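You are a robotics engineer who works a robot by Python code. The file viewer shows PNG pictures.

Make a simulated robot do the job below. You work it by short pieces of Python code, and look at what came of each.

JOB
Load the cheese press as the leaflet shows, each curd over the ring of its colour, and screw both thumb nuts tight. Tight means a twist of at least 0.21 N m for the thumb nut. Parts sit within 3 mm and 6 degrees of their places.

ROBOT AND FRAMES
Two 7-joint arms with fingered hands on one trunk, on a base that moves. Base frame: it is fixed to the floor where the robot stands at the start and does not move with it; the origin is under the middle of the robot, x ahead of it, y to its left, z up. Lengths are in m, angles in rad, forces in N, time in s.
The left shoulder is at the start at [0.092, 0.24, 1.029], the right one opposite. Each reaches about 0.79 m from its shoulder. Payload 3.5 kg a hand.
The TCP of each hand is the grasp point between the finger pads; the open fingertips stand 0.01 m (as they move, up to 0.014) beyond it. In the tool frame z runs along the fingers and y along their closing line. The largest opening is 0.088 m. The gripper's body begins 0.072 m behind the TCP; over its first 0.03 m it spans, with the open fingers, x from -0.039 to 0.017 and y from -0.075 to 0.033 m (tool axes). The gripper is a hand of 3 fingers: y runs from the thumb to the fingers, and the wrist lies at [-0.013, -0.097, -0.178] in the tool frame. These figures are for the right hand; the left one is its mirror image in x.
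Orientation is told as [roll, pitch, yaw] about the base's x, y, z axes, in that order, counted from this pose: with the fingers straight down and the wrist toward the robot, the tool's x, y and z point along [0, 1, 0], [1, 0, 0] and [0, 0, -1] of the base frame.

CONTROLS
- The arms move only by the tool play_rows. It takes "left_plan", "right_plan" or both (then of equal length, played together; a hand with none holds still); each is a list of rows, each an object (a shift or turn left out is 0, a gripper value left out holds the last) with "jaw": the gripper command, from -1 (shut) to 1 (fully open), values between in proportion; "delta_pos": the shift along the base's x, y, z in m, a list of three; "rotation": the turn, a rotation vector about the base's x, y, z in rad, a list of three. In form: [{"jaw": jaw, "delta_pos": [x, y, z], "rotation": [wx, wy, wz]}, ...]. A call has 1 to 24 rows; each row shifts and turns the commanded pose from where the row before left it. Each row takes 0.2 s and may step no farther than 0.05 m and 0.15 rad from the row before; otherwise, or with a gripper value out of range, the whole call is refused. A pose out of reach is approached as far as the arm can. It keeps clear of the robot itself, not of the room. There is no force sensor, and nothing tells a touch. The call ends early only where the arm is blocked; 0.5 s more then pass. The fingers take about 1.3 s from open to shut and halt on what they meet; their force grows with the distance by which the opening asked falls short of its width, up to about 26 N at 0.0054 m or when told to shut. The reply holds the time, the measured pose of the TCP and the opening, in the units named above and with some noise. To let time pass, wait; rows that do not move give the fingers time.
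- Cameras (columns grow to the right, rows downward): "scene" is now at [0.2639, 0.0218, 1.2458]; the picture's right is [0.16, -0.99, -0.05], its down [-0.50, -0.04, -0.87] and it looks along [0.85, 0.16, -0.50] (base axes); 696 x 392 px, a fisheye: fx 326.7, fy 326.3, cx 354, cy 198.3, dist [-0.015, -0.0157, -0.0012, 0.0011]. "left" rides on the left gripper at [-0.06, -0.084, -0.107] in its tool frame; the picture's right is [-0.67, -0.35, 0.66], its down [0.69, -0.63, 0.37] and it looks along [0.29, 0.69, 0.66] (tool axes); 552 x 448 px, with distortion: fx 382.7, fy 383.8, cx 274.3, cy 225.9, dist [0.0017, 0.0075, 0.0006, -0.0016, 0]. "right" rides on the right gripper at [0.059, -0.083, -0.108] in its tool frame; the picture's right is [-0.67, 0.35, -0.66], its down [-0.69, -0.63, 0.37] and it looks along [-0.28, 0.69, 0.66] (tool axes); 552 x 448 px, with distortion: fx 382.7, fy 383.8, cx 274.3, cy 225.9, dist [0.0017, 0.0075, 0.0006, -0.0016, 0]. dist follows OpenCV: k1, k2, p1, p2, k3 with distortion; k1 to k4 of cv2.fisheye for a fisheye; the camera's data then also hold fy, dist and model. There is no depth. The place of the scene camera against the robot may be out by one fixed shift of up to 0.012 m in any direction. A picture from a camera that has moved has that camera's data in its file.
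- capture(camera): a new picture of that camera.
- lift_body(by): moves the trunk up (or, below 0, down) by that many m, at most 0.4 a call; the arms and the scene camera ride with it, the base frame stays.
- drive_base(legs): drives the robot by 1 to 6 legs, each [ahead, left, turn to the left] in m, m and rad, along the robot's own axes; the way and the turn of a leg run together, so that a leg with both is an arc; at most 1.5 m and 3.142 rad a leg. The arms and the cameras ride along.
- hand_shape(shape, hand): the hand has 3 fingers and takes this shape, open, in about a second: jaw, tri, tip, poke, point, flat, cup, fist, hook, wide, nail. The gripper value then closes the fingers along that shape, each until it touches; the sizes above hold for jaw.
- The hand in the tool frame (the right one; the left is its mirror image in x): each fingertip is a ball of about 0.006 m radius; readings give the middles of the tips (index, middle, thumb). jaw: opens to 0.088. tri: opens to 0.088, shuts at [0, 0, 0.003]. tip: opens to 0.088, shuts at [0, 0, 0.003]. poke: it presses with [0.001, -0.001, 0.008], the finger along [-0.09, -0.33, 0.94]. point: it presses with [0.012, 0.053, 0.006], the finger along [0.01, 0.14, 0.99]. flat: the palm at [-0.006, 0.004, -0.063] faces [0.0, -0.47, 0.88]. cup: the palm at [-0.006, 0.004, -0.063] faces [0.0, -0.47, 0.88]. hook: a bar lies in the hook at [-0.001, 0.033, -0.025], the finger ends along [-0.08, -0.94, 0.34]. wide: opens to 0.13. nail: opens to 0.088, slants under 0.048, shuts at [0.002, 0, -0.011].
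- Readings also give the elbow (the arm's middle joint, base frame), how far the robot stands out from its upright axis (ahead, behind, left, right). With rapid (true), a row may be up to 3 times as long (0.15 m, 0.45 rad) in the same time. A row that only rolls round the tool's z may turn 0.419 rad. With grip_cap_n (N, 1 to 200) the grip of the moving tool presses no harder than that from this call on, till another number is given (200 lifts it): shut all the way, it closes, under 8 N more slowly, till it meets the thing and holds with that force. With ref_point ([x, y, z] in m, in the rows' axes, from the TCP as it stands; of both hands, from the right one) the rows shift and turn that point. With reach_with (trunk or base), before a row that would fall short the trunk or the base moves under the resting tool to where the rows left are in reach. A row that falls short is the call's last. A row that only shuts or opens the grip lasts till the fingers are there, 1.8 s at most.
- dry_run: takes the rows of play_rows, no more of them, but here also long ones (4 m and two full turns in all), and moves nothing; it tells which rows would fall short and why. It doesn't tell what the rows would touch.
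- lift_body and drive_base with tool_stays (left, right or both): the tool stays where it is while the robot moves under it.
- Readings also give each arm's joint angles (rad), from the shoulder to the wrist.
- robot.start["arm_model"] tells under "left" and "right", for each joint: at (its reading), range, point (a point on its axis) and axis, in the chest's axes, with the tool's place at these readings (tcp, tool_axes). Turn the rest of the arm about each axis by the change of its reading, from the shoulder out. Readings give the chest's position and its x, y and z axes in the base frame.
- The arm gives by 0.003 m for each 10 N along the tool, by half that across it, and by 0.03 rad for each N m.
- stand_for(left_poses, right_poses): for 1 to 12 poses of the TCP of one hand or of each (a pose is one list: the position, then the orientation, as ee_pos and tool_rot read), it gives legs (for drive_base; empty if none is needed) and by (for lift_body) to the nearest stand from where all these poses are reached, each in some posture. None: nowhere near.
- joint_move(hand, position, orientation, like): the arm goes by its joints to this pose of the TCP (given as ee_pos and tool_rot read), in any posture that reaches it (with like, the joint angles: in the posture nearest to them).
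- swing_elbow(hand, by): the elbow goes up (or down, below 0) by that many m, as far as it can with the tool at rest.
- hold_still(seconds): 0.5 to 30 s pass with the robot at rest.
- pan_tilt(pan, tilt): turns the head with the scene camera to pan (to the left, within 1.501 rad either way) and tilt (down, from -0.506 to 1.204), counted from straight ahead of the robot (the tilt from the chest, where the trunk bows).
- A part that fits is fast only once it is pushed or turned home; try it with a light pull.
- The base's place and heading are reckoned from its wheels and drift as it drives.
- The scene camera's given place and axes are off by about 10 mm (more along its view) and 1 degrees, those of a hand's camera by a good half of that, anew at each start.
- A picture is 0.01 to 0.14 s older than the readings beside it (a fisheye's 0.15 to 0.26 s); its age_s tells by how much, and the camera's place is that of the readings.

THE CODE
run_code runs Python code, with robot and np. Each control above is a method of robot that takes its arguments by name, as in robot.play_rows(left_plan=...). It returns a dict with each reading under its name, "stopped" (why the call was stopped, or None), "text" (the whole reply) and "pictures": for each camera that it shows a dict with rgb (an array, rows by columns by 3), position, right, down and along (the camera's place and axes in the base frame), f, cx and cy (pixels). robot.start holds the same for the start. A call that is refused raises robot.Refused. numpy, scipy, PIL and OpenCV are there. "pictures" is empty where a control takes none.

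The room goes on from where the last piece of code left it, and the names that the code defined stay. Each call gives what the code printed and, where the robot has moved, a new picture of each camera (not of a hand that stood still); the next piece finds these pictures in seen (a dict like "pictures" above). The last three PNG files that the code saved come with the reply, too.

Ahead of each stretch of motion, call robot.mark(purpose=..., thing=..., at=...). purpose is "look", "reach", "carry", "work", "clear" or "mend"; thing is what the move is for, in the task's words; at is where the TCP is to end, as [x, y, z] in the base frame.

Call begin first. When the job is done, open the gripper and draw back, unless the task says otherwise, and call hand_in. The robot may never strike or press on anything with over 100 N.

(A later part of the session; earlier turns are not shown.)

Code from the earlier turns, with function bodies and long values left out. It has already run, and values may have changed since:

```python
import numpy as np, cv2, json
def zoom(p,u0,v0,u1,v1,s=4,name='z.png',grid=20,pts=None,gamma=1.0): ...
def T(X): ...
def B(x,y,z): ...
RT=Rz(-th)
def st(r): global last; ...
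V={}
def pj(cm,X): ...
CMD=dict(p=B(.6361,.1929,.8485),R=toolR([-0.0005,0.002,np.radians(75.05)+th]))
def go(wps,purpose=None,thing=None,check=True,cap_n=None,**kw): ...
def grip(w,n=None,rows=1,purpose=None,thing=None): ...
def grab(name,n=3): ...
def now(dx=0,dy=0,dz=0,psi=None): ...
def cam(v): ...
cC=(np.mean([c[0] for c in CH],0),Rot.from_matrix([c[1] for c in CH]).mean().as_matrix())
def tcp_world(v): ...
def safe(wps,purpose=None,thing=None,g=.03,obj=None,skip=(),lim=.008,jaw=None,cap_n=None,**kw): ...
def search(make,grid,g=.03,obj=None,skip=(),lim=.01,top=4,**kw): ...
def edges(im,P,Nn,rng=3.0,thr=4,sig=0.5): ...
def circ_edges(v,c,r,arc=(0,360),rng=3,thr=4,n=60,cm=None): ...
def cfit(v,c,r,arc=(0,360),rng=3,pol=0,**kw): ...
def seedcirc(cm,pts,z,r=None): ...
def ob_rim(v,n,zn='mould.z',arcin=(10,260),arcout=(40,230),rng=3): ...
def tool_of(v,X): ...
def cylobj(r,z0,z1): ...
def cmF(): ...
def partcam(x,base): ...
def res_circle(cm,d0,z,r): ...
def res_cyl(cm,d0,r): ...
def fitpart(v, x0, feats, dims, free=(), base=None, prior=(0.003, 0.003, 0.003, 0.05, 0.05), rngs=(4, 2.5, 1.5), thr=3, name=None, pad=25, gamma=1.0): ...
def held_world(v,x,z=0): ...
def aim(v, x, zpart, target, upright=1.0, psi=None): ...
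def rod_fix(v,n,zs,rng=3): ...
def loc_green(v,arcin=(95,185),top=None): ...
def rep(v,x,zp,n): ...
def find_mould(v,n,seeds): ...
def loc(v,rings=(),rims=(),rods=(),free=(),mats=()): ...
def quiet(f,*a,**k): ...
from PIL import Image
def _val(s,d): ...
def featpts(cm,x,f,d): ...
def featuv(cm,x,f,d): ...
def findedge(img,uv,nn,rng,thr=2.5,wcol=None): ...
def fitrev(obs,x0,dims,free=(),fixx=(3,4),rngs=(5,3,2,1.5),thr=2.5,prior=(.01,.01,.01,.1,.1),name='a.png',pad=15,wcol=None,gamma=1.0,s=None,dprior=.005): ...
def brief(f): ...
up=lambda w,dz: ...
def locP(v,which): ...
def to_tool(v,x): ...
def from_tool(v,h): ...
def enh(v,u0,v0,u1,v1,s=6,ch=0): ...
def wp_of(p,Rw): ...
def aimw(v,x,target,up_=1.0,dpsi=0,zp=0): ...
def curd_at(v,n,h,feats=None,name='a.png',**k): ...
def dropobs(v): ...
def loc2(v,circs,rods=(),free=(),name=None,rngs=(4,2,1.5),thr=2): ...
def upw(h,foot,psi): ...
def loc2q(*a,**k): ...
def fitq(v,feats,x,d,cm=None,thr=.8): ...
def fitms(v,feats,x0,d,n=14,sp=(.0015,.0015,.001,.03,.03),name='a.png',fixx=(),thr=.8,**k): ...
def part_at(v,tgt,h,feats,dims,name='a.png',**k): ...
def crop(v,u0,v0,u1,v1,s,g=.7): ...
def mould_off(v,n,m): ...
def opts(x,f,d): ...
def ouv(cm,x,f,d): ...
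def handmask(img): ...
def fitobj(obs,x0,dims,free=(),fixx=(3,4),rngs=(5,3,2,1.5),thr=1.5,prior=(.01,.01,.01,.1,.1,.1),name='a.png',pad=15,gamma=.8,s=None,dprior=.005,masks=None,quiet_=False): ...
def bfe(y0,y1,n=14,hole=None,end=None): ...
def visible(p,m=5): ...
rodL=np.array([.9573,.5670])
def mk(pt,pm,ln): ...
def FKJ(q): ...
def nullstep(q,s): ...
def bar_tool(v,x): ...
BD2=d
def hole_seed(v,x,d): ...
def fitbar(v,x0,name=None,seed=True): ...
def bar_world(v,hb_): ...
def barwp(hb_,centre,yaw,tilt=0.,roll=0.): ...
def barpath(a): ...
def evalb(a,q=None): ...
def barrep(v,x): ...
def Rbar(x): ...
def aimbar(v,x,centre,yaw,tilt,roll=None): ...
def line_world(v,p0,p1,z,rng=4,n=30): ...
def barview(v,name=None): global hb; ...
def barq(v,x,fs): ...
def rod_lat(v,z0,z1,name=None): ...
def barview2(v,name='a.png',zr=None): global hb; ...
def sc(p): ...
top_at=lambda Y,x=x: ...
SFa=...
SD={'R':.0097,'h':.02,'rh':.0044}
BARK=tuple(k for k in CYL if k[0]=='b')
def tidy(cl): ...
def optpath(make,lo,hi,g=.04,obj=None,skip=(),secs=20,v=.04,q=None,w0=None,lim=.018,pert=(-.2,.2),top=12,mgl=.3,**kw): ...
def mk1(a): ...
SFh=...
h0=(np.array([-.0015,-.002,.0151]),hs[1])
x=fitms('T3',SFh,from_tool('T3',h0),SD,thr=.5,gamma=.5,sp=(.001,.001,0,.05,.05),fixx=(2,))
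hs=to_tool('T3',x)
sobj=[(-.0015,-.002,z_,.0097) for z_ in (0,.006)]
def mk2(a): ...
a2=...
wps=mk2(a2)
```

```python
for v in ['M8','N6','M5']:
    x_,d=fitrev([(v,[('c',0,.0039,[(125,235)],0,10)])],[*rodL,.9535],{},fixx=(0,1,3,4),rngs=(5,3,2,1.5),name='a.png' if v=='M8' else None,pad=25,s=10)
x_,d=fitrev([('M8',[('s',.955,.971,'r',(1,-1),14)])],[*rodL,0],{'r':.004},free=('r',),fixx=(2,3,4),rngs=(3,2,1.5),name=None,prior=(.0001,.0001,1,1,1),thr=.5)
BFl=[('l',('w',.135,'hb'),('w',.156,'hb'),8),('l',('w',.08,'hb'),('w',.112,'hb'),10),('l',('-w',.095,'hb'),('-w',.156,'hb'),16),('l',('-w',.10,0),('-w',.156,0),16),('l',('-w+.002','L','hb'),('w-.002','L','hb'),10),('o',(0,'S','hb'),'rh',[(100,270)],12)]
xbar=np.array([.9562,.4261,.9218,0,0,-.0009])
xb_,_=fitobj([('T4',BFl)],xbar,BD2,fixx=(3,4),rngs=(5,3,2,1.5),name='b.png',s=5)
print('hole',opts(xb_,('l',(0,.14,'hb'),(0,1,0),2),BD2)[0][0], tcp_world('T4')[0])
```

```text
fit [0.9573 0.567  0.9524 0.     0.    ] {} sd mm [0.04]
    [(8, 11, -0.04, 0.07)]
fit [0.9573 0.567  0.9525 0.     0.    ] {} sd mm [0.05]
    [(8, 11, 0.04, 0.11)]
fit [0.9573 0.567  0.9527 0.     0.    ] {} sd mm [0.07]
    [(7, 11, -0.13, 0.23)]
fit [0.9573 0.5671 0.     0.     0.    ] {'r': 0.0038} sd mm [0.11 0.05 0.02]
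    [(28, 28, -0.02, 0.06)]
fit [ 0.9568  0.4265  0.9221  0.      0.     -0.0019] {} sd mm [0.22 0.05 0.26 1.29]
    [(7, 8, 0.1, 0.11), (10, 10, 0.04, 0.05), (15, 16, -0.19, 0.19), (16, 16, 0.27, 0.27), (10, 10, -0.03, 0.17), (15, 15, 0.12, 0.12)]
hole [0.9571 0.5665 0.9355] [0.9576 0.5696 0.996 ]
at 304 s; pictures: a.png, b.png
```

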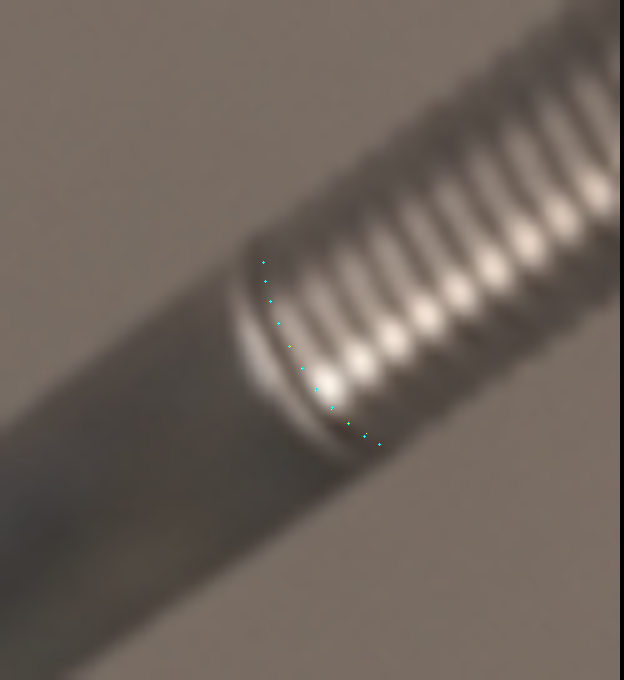

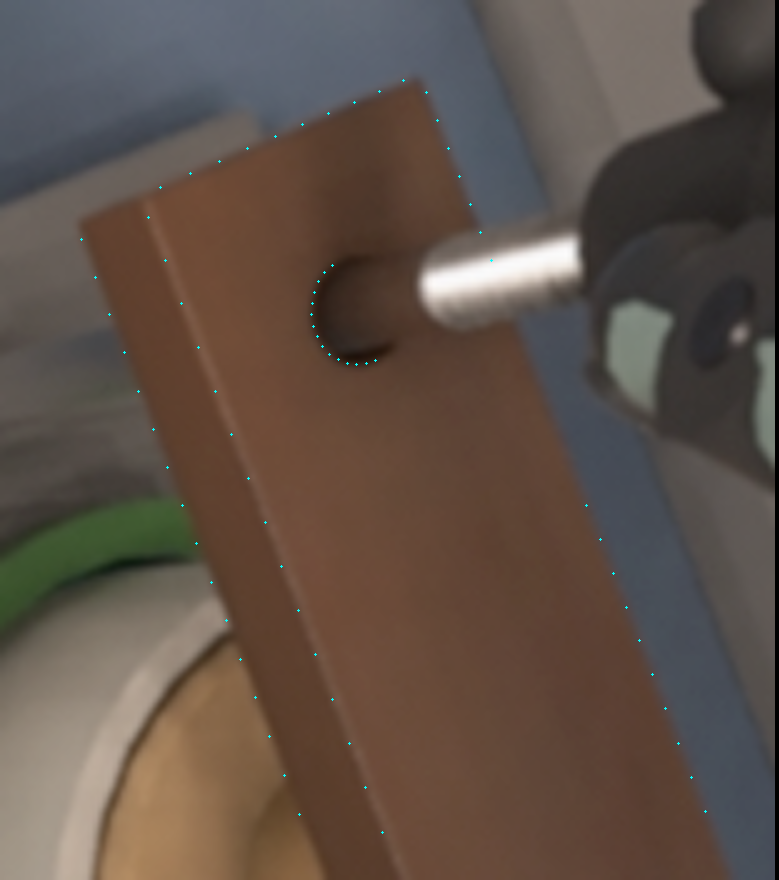

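```python
import inspect,time
x,hh=part_at('T4',rodL[:2],hs,SFa if False else SFh,SD,thr=.5,fixx=(2,),sp=(.001,.001,0,.05,.05),gamma=.6)
zoom(V['T4'],160,180,400,448,4,'z.png',gamma=.6)
print(rodL)
```

```text
fit [ 0.9574  0.5651  0.9811 -0.0435  0.0037] {} sd mm [0.11 0.06 4.63 6.66]
    [(5, 5, -0.13, 0.13), (8, 8, -0.1, 0.1), (8, 8, -0.19, 0.19), (14, 16, -0.15, 0.24), (5, 7, -1.03, 1.03)]
   q 0.71
T4 off mm [ 0.07 -1.92] foot z 0.9811 axis (dx,dy) [0.0037 0.0435] tool (array([-0.003 , -0.0019,  0.0152]), array([-0.0188, -0.0055, -0.9998])) tcp-cmd [-0.9 -0.5 -0.1]
[0.9573 0.567 ]
at 304 s; pictures: a.png, z.png
```

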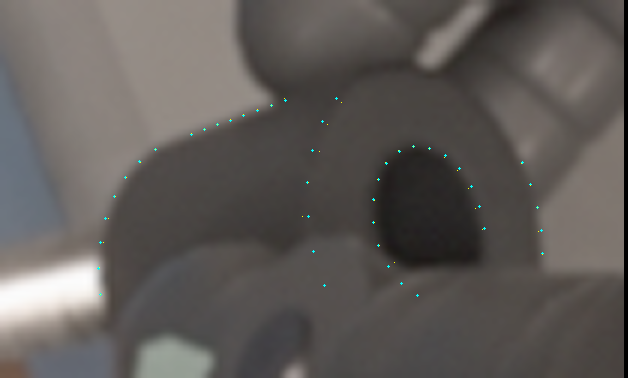

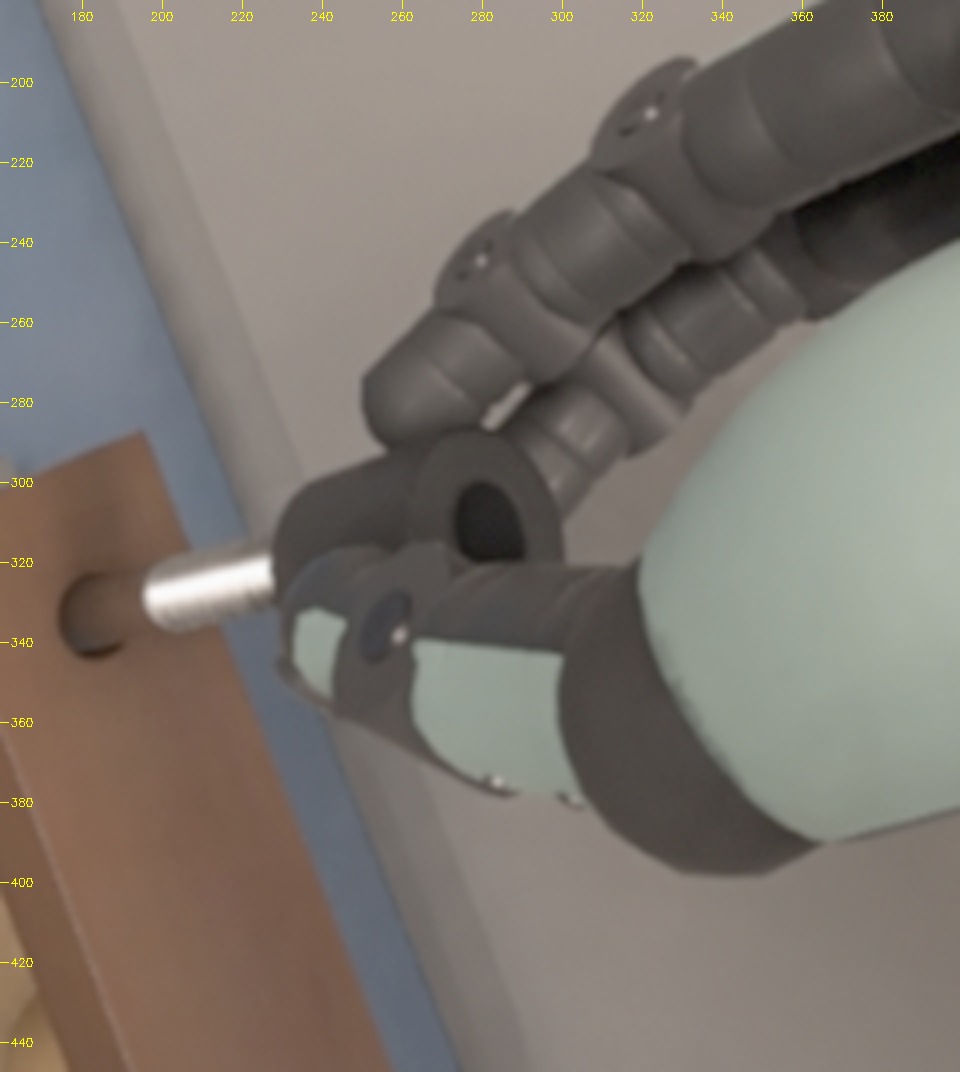

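```python
RF=[('s','.954','.966','r',(1,-1),10)]
xr,dr=fitrev([('T4',RF)],[*rodL,0],{'r':.0038},free=('r',),fixx=(2,3,4),prior=(.001,.001,.01,.1,.1),thr=1,name='b.png',gamma=.7)
c=cam('T4');print(c)
for z in(.9353,.9525,.9762,.9811): print(z,pj(c,np.array([*rodL,z])))
print(pj(c,x[:3]))
```

```text
fit [0.9573 0.5669 0.     0.     0.    ] {'r': 0.0039} sd mm [0.97 0.24 0.07]
    [(13, 20, -0.02, 0.21)]
(array([[ 0.6197, -0.2215,  0.7529],
       [-0.3731, -0.9271,  0.0344],
       [ 0.6904, -0.3023, -0.6572]]), array([0.8592, 0.5911, 1.0988]))
0.9353 [182.8112 332.393 ]
0.9525 [203.6437 327.659 ]
0.9762 [237.3361 320.0094]
0.9811 [245.167  318.2324]
[247.0454 322.769 ]
at 304 s; pictures: b.png
```

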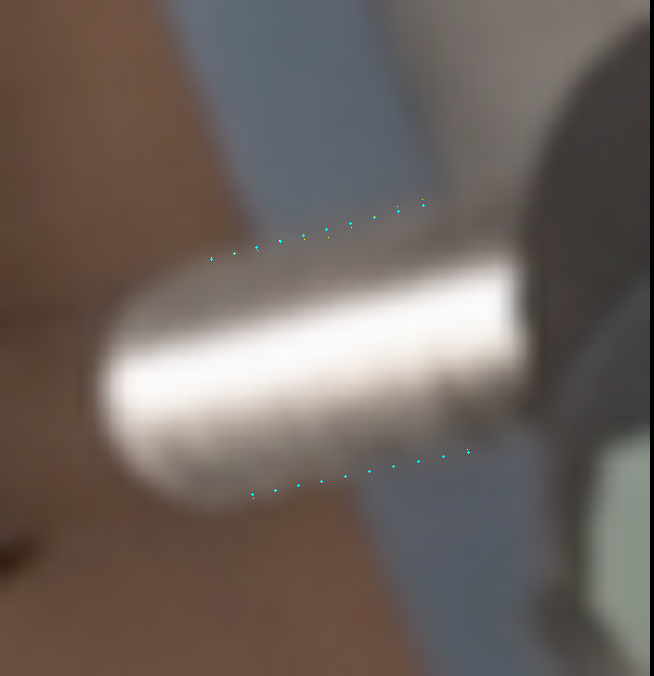

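```python
w=aimw('T4',x,(0.9573,0.5669,0.9777),up_=.8);print(np.round(w,4))
go([w],'carry','sleeve',v=.02)
grab('T5')
x,hh=part_at('T5',rodL[:2],hh,SFh,SD,thr=.5,fixx=(2,),sp=(.001,.001,0,.05,.05),gamma=.6)
xr,dr=fitrev([('T5',[('s','.954','.963','r',(1,-1),10)])],[*rodL,0],{'r':.0039},fixx=(2,3,4),prior=(.001,.001,.01,.1,.1),thr=1,name='b.png',gamma=.7)
```

```text
[ 0.9584  0.5713  0.9929 29.065   1.5051  0.707 ]
t 304.4 stop None TCP [0.9576 0.5709 0.9944] rp [-0.029  0.015] psi 29.2 gap 0.0114 q [0.447, 1.431, -0.826, 1.302, 1.192, -0.895, 1.312] E [0.764 0.283 1.291] clr 0.144
   cmd [0.9584 0.5713 0.9929] err mm/mrad [-0.8 -0.4  1.5 -3.7  1.   1.8]
fit [ 0.9574  0.5666  0.9781 -0.0141 -0.0029] {} sd mm [0.12 0.05 4.65 7.25]
    [(5, 5, -0.13, 0.13), (8, 8, -0.07, 0.07), (8, 8, -0.15, 0.15), (14, 16, -0.21, 0.27), (4, 7, -0.67, 0.93)]
   q 0.71
T5 off mm [ 0.07 -0.35] foot z 0.9781 axis (dx,dy) [-0.0029  0.0141] tool (array([-0.0031, -0.0018,  0.0152]), array([-0.015 , -0.0111, -0.9998])) tcp-cmd [-0.9 -0.7  0.3]
fit [0.9573 0.5667 0.     0.     0.    ] {} sd mm [0.99 0.19]
    [(10, 20, -0.02, 0.13)]
at 304 s; pictures: scene, a.png, b.png
```

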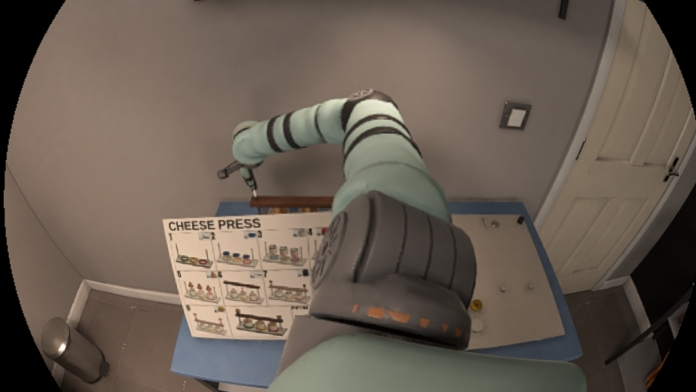

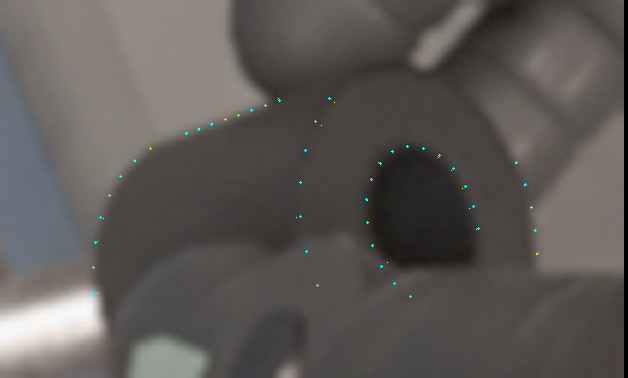

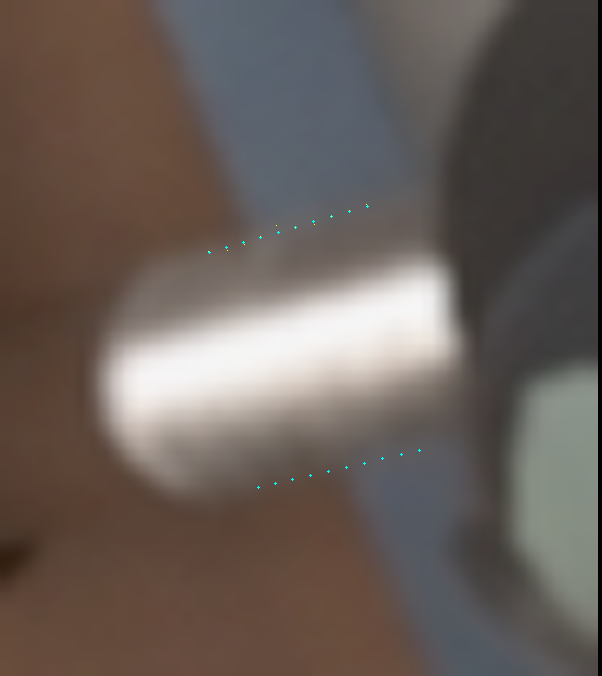

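```python
go([now(dy=.0002,dz=-.009)],'carry','sleeve',v=.015)
grab('T6')
x,hh=part_at('T6',rodL[:2],hh,SFh,SD,thr=.5,fixx=(2,),sp=(.001,.001,0,.05,.05),gamma=.6)
zoom(V['T6'],160,240,340,400,5,'z.png',gamma=.6)
```

```text
t 305.1 stop None TCP [0.958  0.571  0.9843] rp [-0.029  0.015] psi 29.2 gap 0.0114 q [0.445, 1.405, -0.829, 1.276, 1.175, -0.881, 1.307] E [0.762 0.286 1.284] clr 0.137
   cmd [0.9584 0.5715 0.9839] err mm/mrad [-0.3 -0.5  0.4 -3.7  1.   1.8]
fit [ 0.9576  0.5667  0.9687 -0.0209 -0.0175] {} sd mm [0.11 0.05 4.27 7.44]
    [(5, 5, -0.02, 0.03), (8, 8, -0.08, 0.09), (8, 8, -0.09, 0.11), (14, 16, -0.21, 0.21), (3, 7, 0.17, 0.67)]
   q 0.71
T6 off mm [ 0.33 -0.29] foot z 0.9687 axis (dx,dy) [-0.0175  0.0209] tool (array([-0.0032, -0.0018,  0.0152]), array([-0.003 , -0.0206, -0.9998])) tcp-cmd [-0.8 -0.7 -0.1]
at 305 s; pictures: scene, right, a.png, z.png
```

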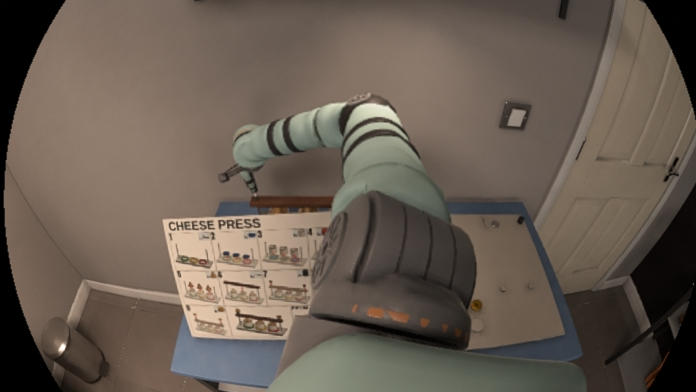

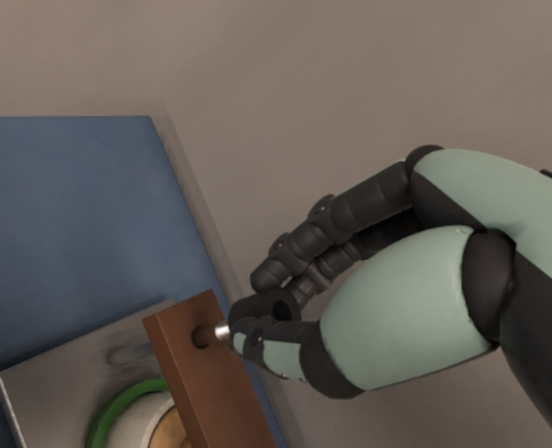

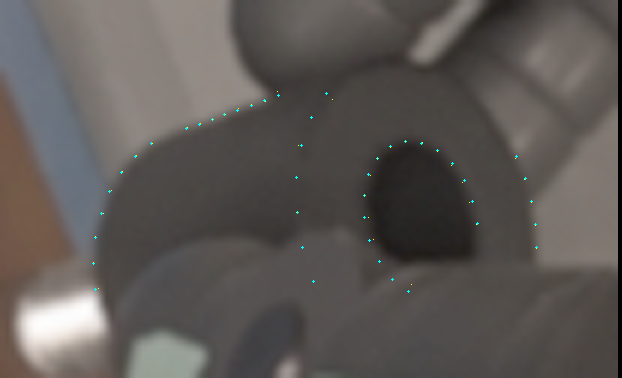

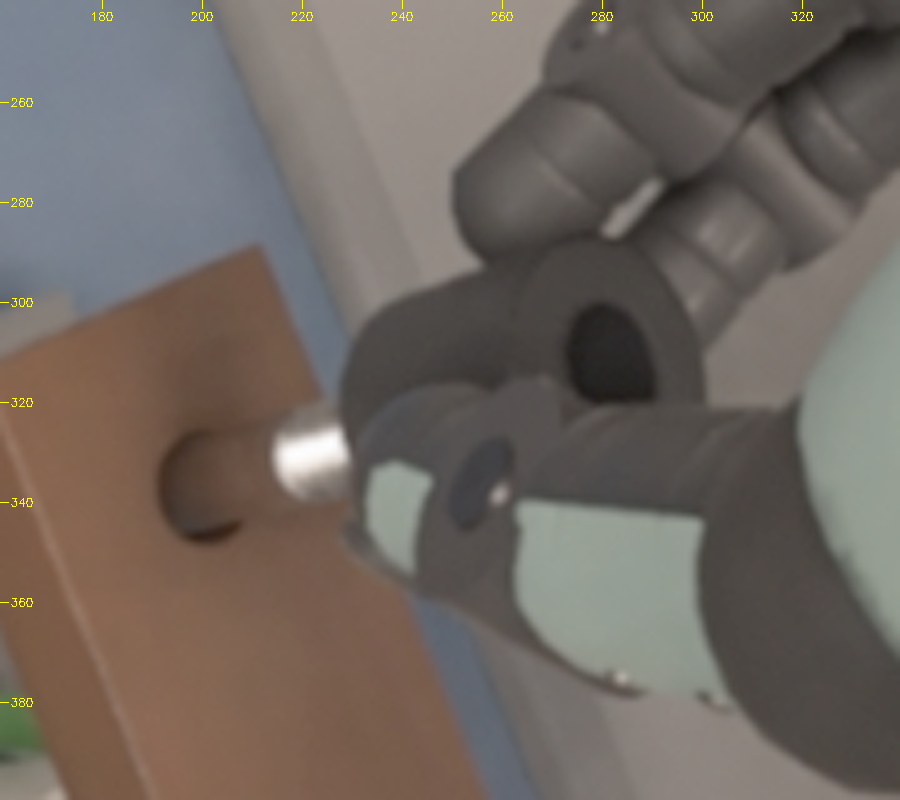

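```python
def zerr(): return (T(np.array(last['right_ee_pos']))-T(CMD['p'])) if 'right_ee_pos' in last else None
print([k for k in last.keys()])
go([now(dz=-.016)],'carry','sleeve',v=.025)
grab('T7'); e=(tcp_world('T7')[0]-T(CMD['p'])); print(e)
if e[2]<.0012:
    go([now(dz=-.0170)],'carry','sleeve',v=.025)
    grab('T8'); print(tcp_world('T8')[0]-T(CMD['p']))
    x,hh=part_at('T8',rodL[:2],hh,SFh,SD,thr=.5,fixx=(2,),sp=(.001,.001,0,.05,.05),gamma=.6)
    zoom(V['T8'],180,240,360,400,5,'z.png',gamma=.6)
```

```text
['stopped', 'text', 'time_s', 'left_ee_pos', 'left_tool_rot', 'left_finger_gap', 'left_shape', 'left_fingertips', 'left_joint angles', 'left_elbow', 'right_ee_pos', 'right_tool_rot', 'right_finger_gap', 'right_shape', 'right_fingertips', 'right_joint angles', 'right_elbow', "right joints allow a turn about the tool's z of", 'trunk travel left (down, up)', 'robot x, y, heading', 'stands out', 'chest position', 'chest axes', 'head pan, tilt', 'pictures']
t 306.1 stop None TCP [0.9584 0.5725 0.9679] rp [-0.031  0.013] psi 29.1 gap 0.0121 q [0.44, 1.367, -0.834, 1.237, 1.136, -0.852, 1.304] E [0.756 0.288 1.272] clr 0.124
   cmd [0.9584 0.5715 0.9679] err mm/mrad [ 0.   0.9 -0.  -4.5 -1.7 -0.2]
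[-0.0004 -0.0001 -0.0003]
t 306.8 stop None TCP [0.9579 0.572  0.95  ] rp [-0.031  0.015] psi 29.1 gap 0.01 q [0.435, 1.326, -0.84, 1.197, 1.1, -0.826, 1.302] E [0.756 0.295 1.261] clr 0.113
   cmd [0.9584 0.5715 0.9509] err mm/mrad [-0.5  0.4 -0.9 -5.4  0.  -0.2]
[-0.0007 -0.0001 -0.0008]
fit [ 0.9596  0.5658  0.9351 -0.1012 -0.0364] {} sd mm [0.17 0.08 6.54 8.04]
    [(2, 5, -0.37, 0.37), (7, 8, 0.01, 0.2), (5, 8, -0.23, 0.37), (10, 16, -0.05, 0.19), (2, 7, -0.19, 0.31)]
   q 0.37
T8 off mm [ 2.31 -1.2 ] foot z 0.9351 axis (dx,dy) [-0.0364  0.1012] tool (array([-0.0054, -0.0008,  0.0152]), array([ 0.0768,  0.0033, -0.997 ])) tcp-cmd [-0.7 -0.1 -0.8]
at 307 s; pictures: scene, right, a.png, z.png
```

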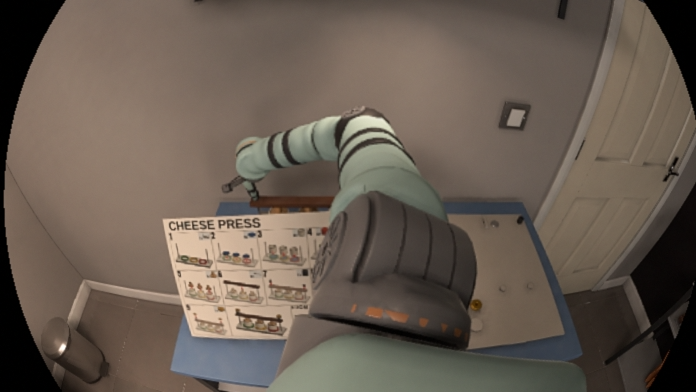

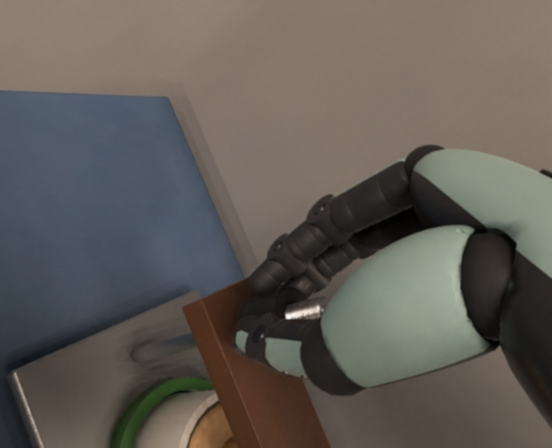

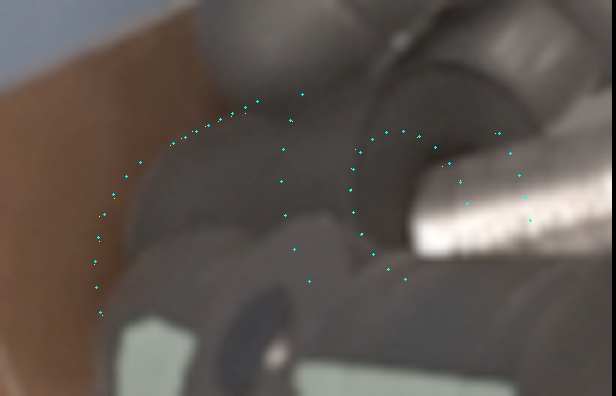

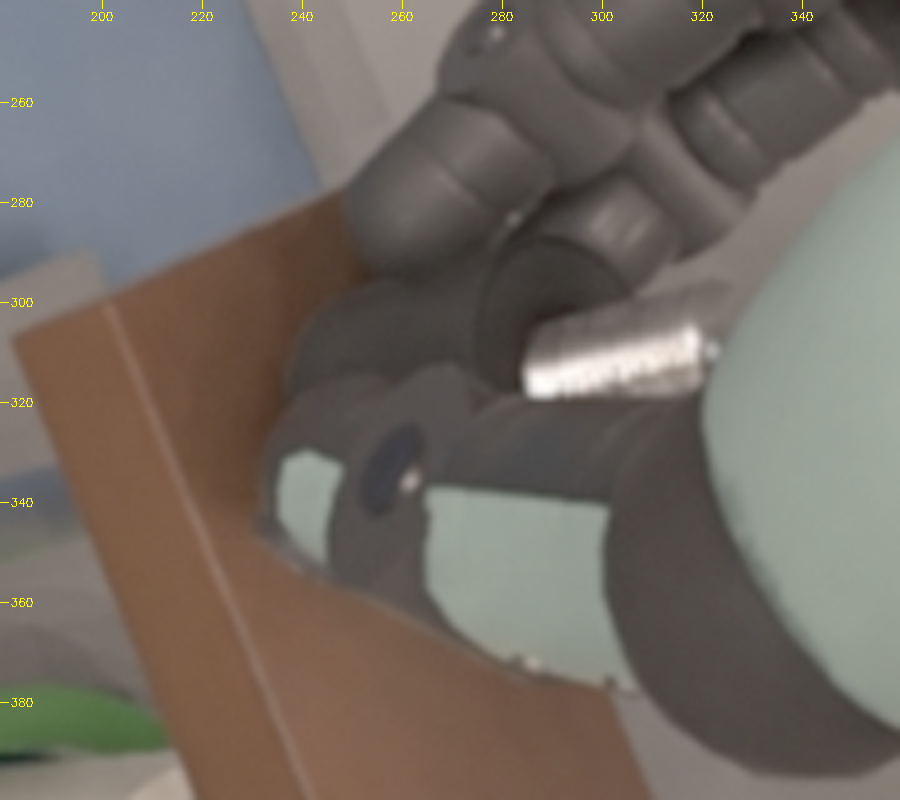

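```python
F2=[('c','h','R',[(10,70)],0,6),('s','.002','.010','R',(1,),8),('c',0,'R',[(105,150)],0,8),('c','h','R',[(100,170)],0,8)]
for z0 in (.935,.939):
    x=fitms('T8',F2,[*rodL,z0,0,0],SD,thr=.4,fixx=(3,4),sp=(.0005,.0005,.002,0,0),prior=(.0006,.0006,.01,.1,.1),gamma=.6,name='a.png')
xb=fitobj if False else None
c=cam('T8')
pts=[]
for z in (.9353,.9553):
    a=np.linspace(0,2*np.pi,60); pts+=list(pj(c,np.c_[rodL[0]+.0097*np.cos(a),rodL[1]+.0097*np.sin(a),0*a+z]))
pts+=list(pj(c,np.c_[rodL[0]+.003*np.cos(a),rodL[1]+.003*np.sin(a),0*a+.9762]))
zoom(V['T8'],215,270,335,360,8,'z.png',gamma=.6,pts=pts)
```

```text
fit [0.9593 0.5663 0.9388 0.     0.    ] {} sd mm [0.48 0.07 0.47]
    [(9, 10, -0.16, 0.36), (3, 8, -0.21, 0.21), (5, 5, 0.17, 0.17), (7, 8, -0.36, 0.44)]
   q 0.52
fit [0.9593 0.5663 0.9387 0.     0.    ] {} sd mm [0.46 0.07 0.45]
    [(9, 10, -0.16, 0.35), (3, 8, -0.19, 0.19), (5, 5, 0.14, 0.14), (7, 8, -0.38, 0.46)]
   q 0.52
at 307 s; pictures: a.png, z.png
```

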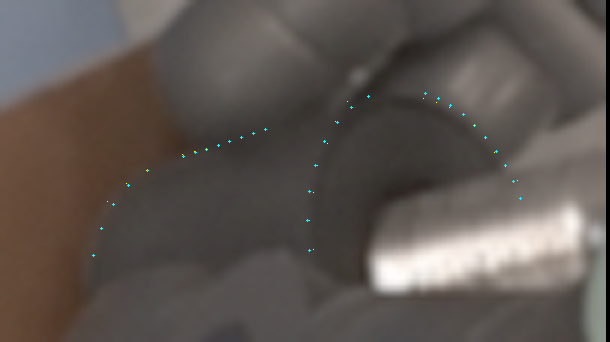

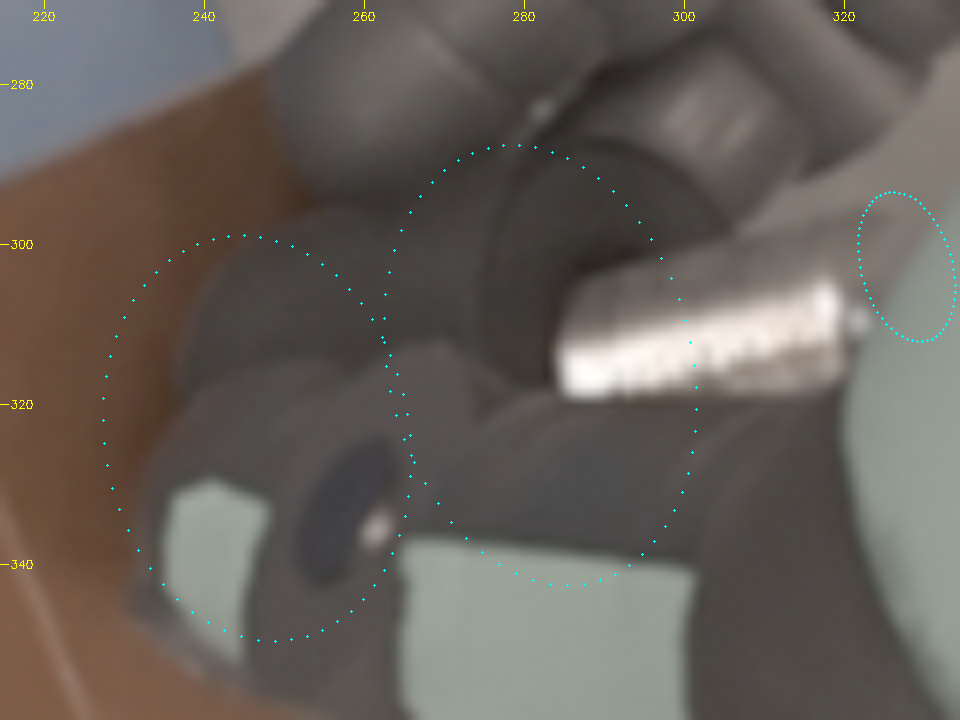

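```python
Image.fromarray(np.vstack([np.hstack([crop(v,200,270,340,370,4,.6) for v in vs]) for vs in (('T6','T7'),('T8','T4'))])).save('z.png')
print(BFl, BD2, xbar)
```

```text
[('l', ('w', 0.135, 'hb'), ('w', 0.156, 'hb'), 8), ('l', ('w', 0.08, 'hb'), ('w', 0.112, 'hb'), 10), ('l', ('-w', 0.095, 'hb'), ('-w', 0.156, 'hb'), 16), ('l', ('-w', 0.1, 0), ('-w', 0.156, 0), 16), ('l', ('-w+.002', 'L', 'hb'), ('w-.002', 'L', 'hb'), 10), ('o', (0, 'S', 'hb'), 'rh', [(100, 270)], 12)] {'w': np.float64(0.015799903555507703), 'hb': np.float64(0.013465032176047678), 'S': 0.14, 'L': 0.158, 'rh': np.float64(0.004903626427575698)} [ 0.9562  0.4261  0.9218  0.      0.     -0.0009]
at 307 s; pictures: z.png
```

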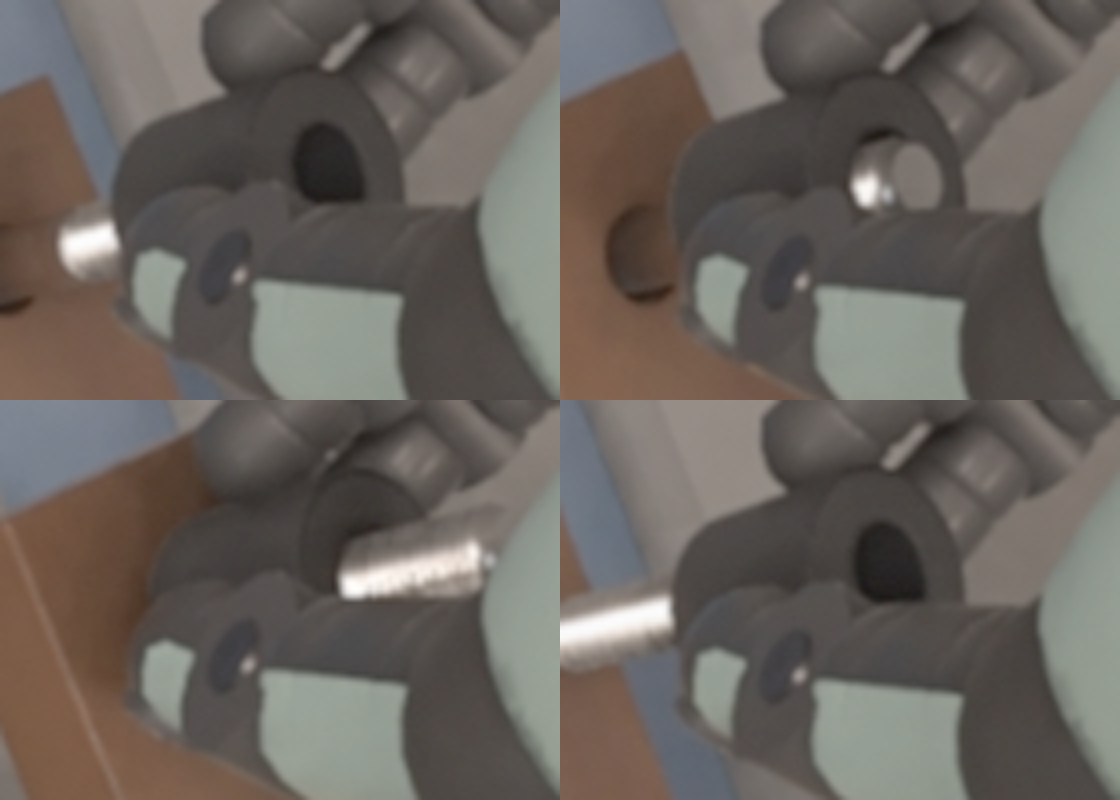

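```python
BF8=[('l', ('-w', 0.12, 'hb'), ('-w', 0.156, 'hb'), 16), ('l', ('-w', 0.12, 0), ('-w', 0.156, 0), 16), ('l', ('-w+.002', 'L', 'hb'), ('w-.01', 'L', 'hb'), 10),('l', ('w', 0.10, 'hb'), ('w', 0.112, 'hb'), 10)]
for v in ('T4','T5','T6'):
    xx,dd=fitobj([(v,BFl)],xbar,BD2,fixx=(3,4,5),name=None)
xx,dd=fitobj([('T8',BF8)],xbar,BD2,fixx=(3,4,5),name=None)
xx,dd=fitobj([('T4',BFl),('T6',BFl),('T7',BF8),('T8',BF8)],xbar,BD2,free=('w','hb','L'),fixx=(3,4,5),name='a.png',s=2)
Image.fromarray(crop('T8',100,220,400,448,4,.5)).save('z.png')
```

```text
fit [ 0.957   0.4265  0.922   0.      0.     -0.0009] {} sd mm [0.15 0.05 0.26]
    [(7, 8, 0.15, 0.17), (10, 10, 0.01, 0.05), (15, 16, -0.22, 0.22), (16, 16, 0.29, 0.29), (10, 10, -0.03, 0.2), (15, 15, 0.08, 0.12)]
fit [ 0.9569  0.4264  0.9218  0.      0.     -0.0009] {} sd mm [0.16 0.05 0.28]
    [(8, 8, 0.26, 0.31), (10, 10, -0.05, 0.07), (14, 16, -0.24, 0.24), (16, 16, 0.31, 0.31), (10, 10, -0.09, 0.17), (15, 15, 0.12, 0.13)]
fit [ 0.9567  0.4261  0.9224  0.      0.     -0.0009] {} sd mm [0.16 0.05 0.26]
    [(7, 8, 0.19, 0.19), (10, 10, -0.12, 0.12), (14, 16, -0.25, 0.25), (15, 16, 0.23, 0.24), (10, 10, -0.09, 0.21), (15, 15, 0.04, 0.11)]
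fit [ 0.9571  0.4255  0.9216  0.      0.     -0.0009] {} sd mm [0.16 0.05 0.22]
    [(7, 16, -0.3, 0.3), (16, 16, 0.13, 0.14), (10, 10, -0.01, 0.29), (8, 10, 0.06, 0.06)]
fit [ 0.9579  0.4259  0.9207  0.      0.     -0.0009] {'w': 0.0161, 'hb': 0.0131, 'L': 0.1583} sd mm [0.13 0.07 0.21 0.03 0.06 0.08]
    [(7, 8, 0.08, 0.08), (10, 10, -0.07, 0.07), (15, 16, 0.18, 0.18), (16, 16, 0.19, 0.19), (10, 10, -0.43, 0.43), (15, 15, -0.02, 0.23), (7, 8, 0.26, 0.26), (10, 10, 0.03, 0.09), (14, 16, 0.15, 0.17), (16, 16, -0.01, 0.07), (10, 10, 0.35, 0.35), (15, 15, -0.03, 0.23), (16, 16, -0.75, 0.75), (16, 16, -0.6, 0.6), (10, 10, -0.0, 0.05), (10, 10, -0.46, 0.46), (15, 16, 0.1, 0.13), (16, 16, 0.17, 0.18), (0, 10, 0, 0), (7, 10, 0.25, 0.25)]
at 307 s; pictures: a.png, z.png
```

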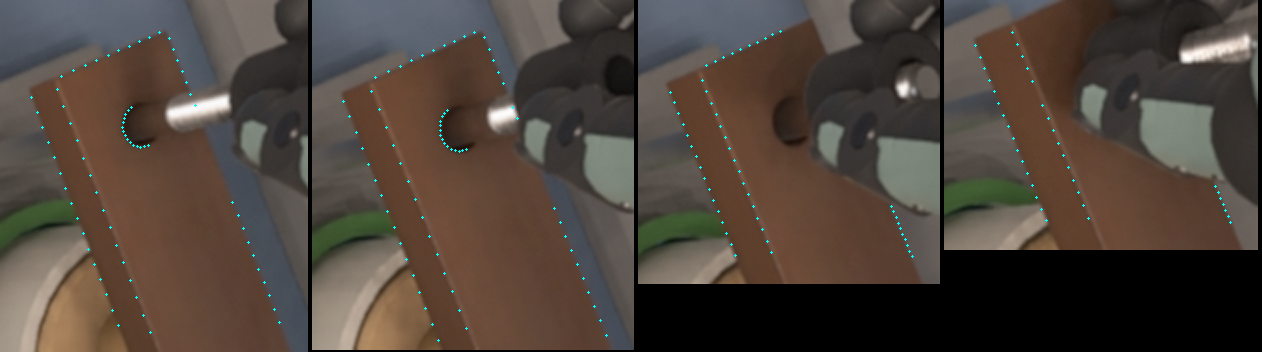

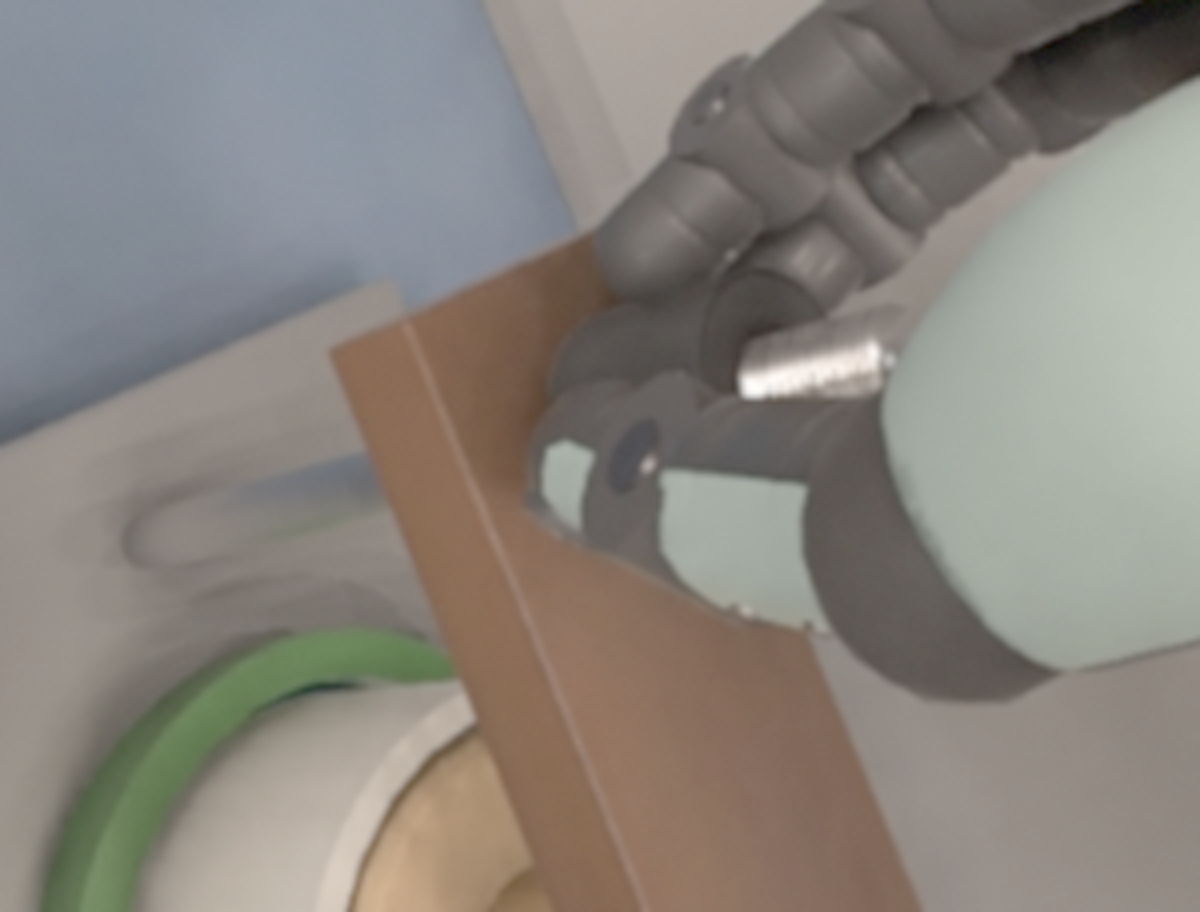

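```python
grip(.04,200,purpose='clear',thing='sleeve')
grab('T9')
c=cam('T9');pts=[]
for z in (.9353,.9553):
    a=np.linspace(0,2*np.pi,60); pts+=list(pj(c,np.c_[rodL[0]+.0097*np.cos(a),rodL[1]+.0097*np.sin(a),0*a+z]))
zoom(V['T9'],205,260,345,370,7,'z.png',gamma=.6,pts=pts)
```

```text
t 308.5 stop None TCP [0.9566 0.5723 0.9515] rp [-0.032  0.011] psi 29.0 gap 0.0364 q [0.435, 1.326, -0.84, 1.197, 1.1, -0.826, 1.302] E [0.754 0.293 1.264] clr 0.113
   cmd [0.9584 0.5715 0.9509] err mm/mrad [-1.7  0.7  0.6 -4.4 -4.  -1.2]
[[0.0038, 0.0252, 0.0038], [-0.0092, 0.0261, 0.0035], [-0.0002, -0.0268, 0.0026]]
at 308 s; pictures: scene, right, z.png
```

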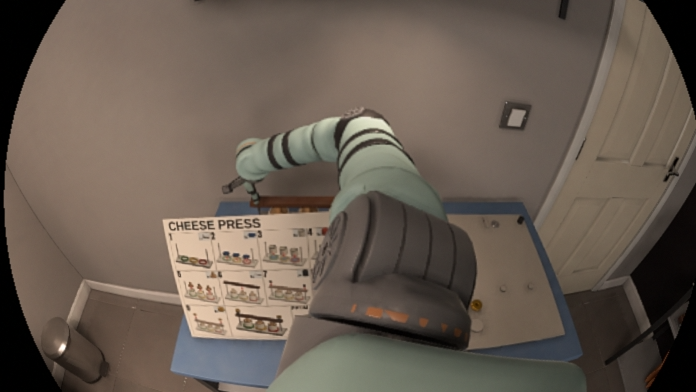

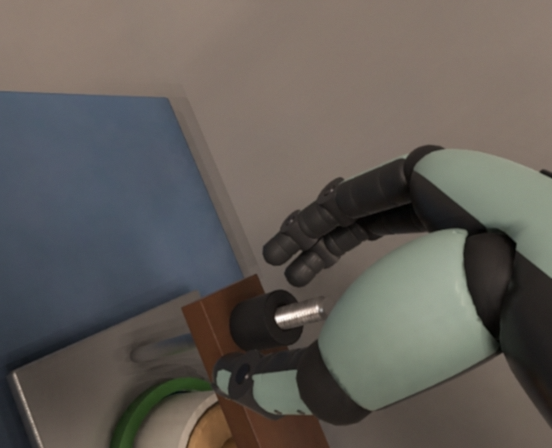

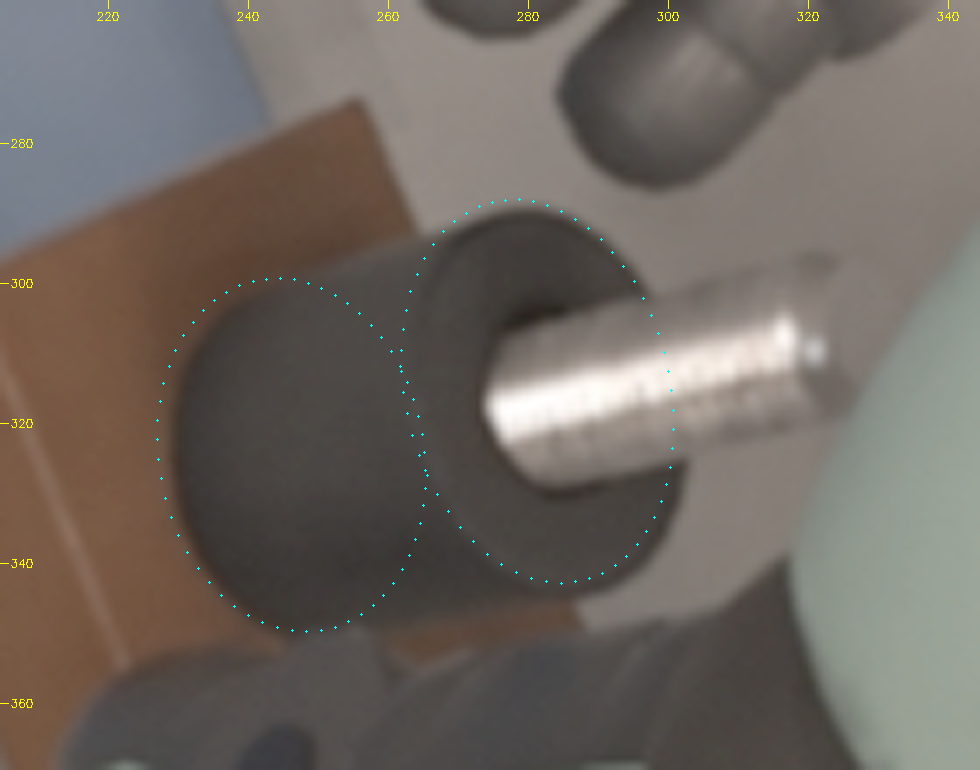

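```python
sc=seen['scene']; print({k:sc[k] for k in sc if k!='rgb'})
def sray(p,uv):
    K=np.array([[p['f'],0,p['cx']],[0,p['fy'],p['cy']],[0,0,1.]]); 
    x=(uv[0]-p['cx'])/p['f'];y=(uv[1]-p['cy'])/p['fy'];r=np.hypot(x,y);t=r
    D=p['dist']
    for _ in range(20): t=r/(1+D[0]*t**2+D[1]*t**4+D[2]*t**6+D[3]*t**8)
    d=np.array([np.sin(t)*x/r,np.sin(t)*y/r,np.cos(t)])
    return T(np.array(p['position'])),RT@(np.c_[p['right'],p['down'],p['along']]@d)
for uv in [(610,385),(650,340),(640,380),(600,340),(570,300),(590,320)]:
    o,d=sray(sc,uv); print(uv,np.round(o+d*(-o[2]/d[2]),2),np.round(o+d*((.8-o[2])/d[2]),2))
zoom(sc,480,220,696,392,4,'z.png',gamma=.5)
```

```text
{'position': array([0.2224, 0.4057, 1.5284]), 'right': array([ 0.2699, -0.9628,  0.0085]), 'down': array([-0.6575, -0.1908, -0.7289]), 'along': array([ 0.7034,  0.1912, -0.6846]), 'f': 326.7, 'cx': 354.0, 'cy': 198.3, 'fy': 326.3, 'dist': array([-0.015 , -0.0157, -0.0012,  0.0011]), 'model': 'fisheye', 'age_s': 0.212}
(610, 385) [ 0.42 -1.12  0.  ] [ 0.37 -0.36  0.8 ]
(650, 340) [ 0.58 -1.64  0.  ] [ 0.45 -0.61  0.8 ]
(640, 380) [ 0.35 -1.41 -0.  ] [ 0.34 -0.5   0.8 ]
(600, 340) [ 0.73 -1.14  0.  ] [ 0.52 -0.37  0.8 ]
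(570, 300) [ 1.04 -1.01 -0.  ] [ 0.67 -0.31  0.8 ]
(590, 320) [ 0.88 -1.12  0.  ] [ 0.59 -0.36  0.8 ]
at 308 s; pictures: z.png
```

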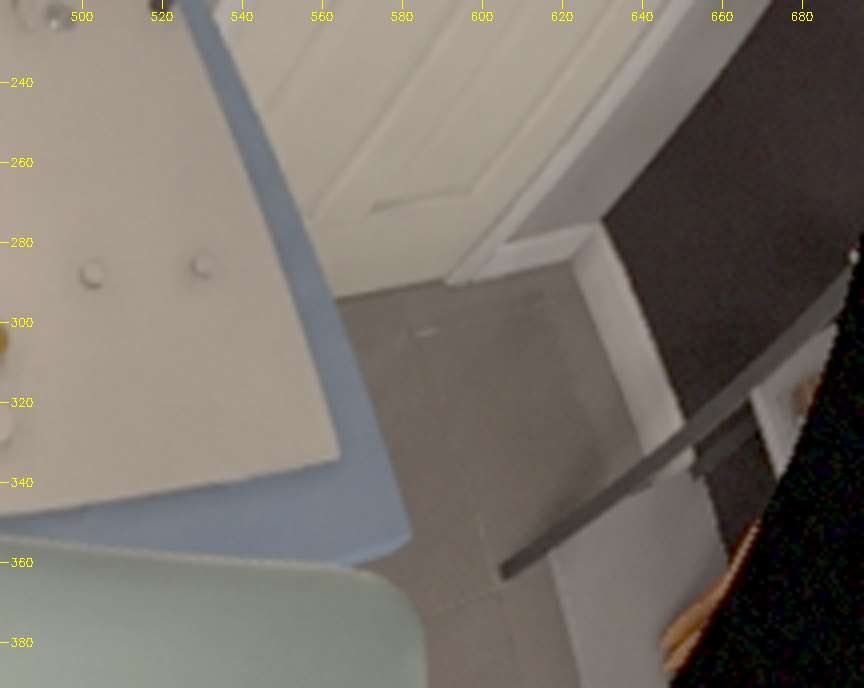

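```python
go([now(dz=.062)],'clear','sleeve',v=.03)
grab('T10')
cC_A=(cC[0].copy(),cC[1].copy()); baseA=np.array(last['robot x, y, heading']); p_before=T(CMD['p']).copy(); R_before=CMD['R'].copy()
robot.mark(purpose='reach',thing='second sleeve',at=[float(k) for k in B(*(p_before+[0,-.27,0]))])
r=robot.drive_base(legs=[[-0.259,-0.075,0]]); st(r); print(r['text'][:400]); print(r['robot x, y, heading'],r['chest position'],r['chest axes'])
```

```text
t 309.7 stop None TCP [0.9579 0.5738 1.0128] rp [-0.029  0.012] psi 29.1 gap 0.0366 q [0.45, 1.463, -0.799, 1.335, 1.223, -0.932, 1.312] E [0.764 0.281 1.3  ] clr 0.156
   cmd [0.9584 0.5715 1.0129] err mm/mrad [-0.5  2.2 -0.1 -2.2 -1.6  0.8]
t 311.8 stop None TCP [0.9582 0.3102 1.0122] rp [-0.033  0.013] psi 28.9 gap 0.0366 q [0.45, 1.464, -0.799, 1.337, 1.225, -0.932, 1.312] E [0.764 0.01  1.304] clr 0.149
time_s: 311.8
left_ee_pos: [-0.1737, 0.5508, 1.2697]
left_tool_rot: [0.0, 0.002, 1.574]
left_finger_gap: 0.0876
left_shape: jaw
left_fingertips: [[-0.0051, 0.0488, 0.0013], [0.009, 0.0495, 0.0032], [0.0005, -0.0499, 0.0021]]
left_joint angles: [-0.155, 2.267, 0.152, 2.009, 2.023, -0.798, 0.836]
left_elbow: [-0.2744, 0.1828, 1.5251]
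right_ee_pos: [0.8306, 0.5696, 1.0122]
right_tool_rot: [-0.033, 0.
[0.1996, 0.1257, 1.573] [0.198, 0.1069, 1.3304] [[-0.0039, 0.9999, -0.0133], [-1.0, -0.0039, -0.0004], [-0.0005, 0.0133, 0.9999]]
at 312 s; pictures: scene, right, left
```

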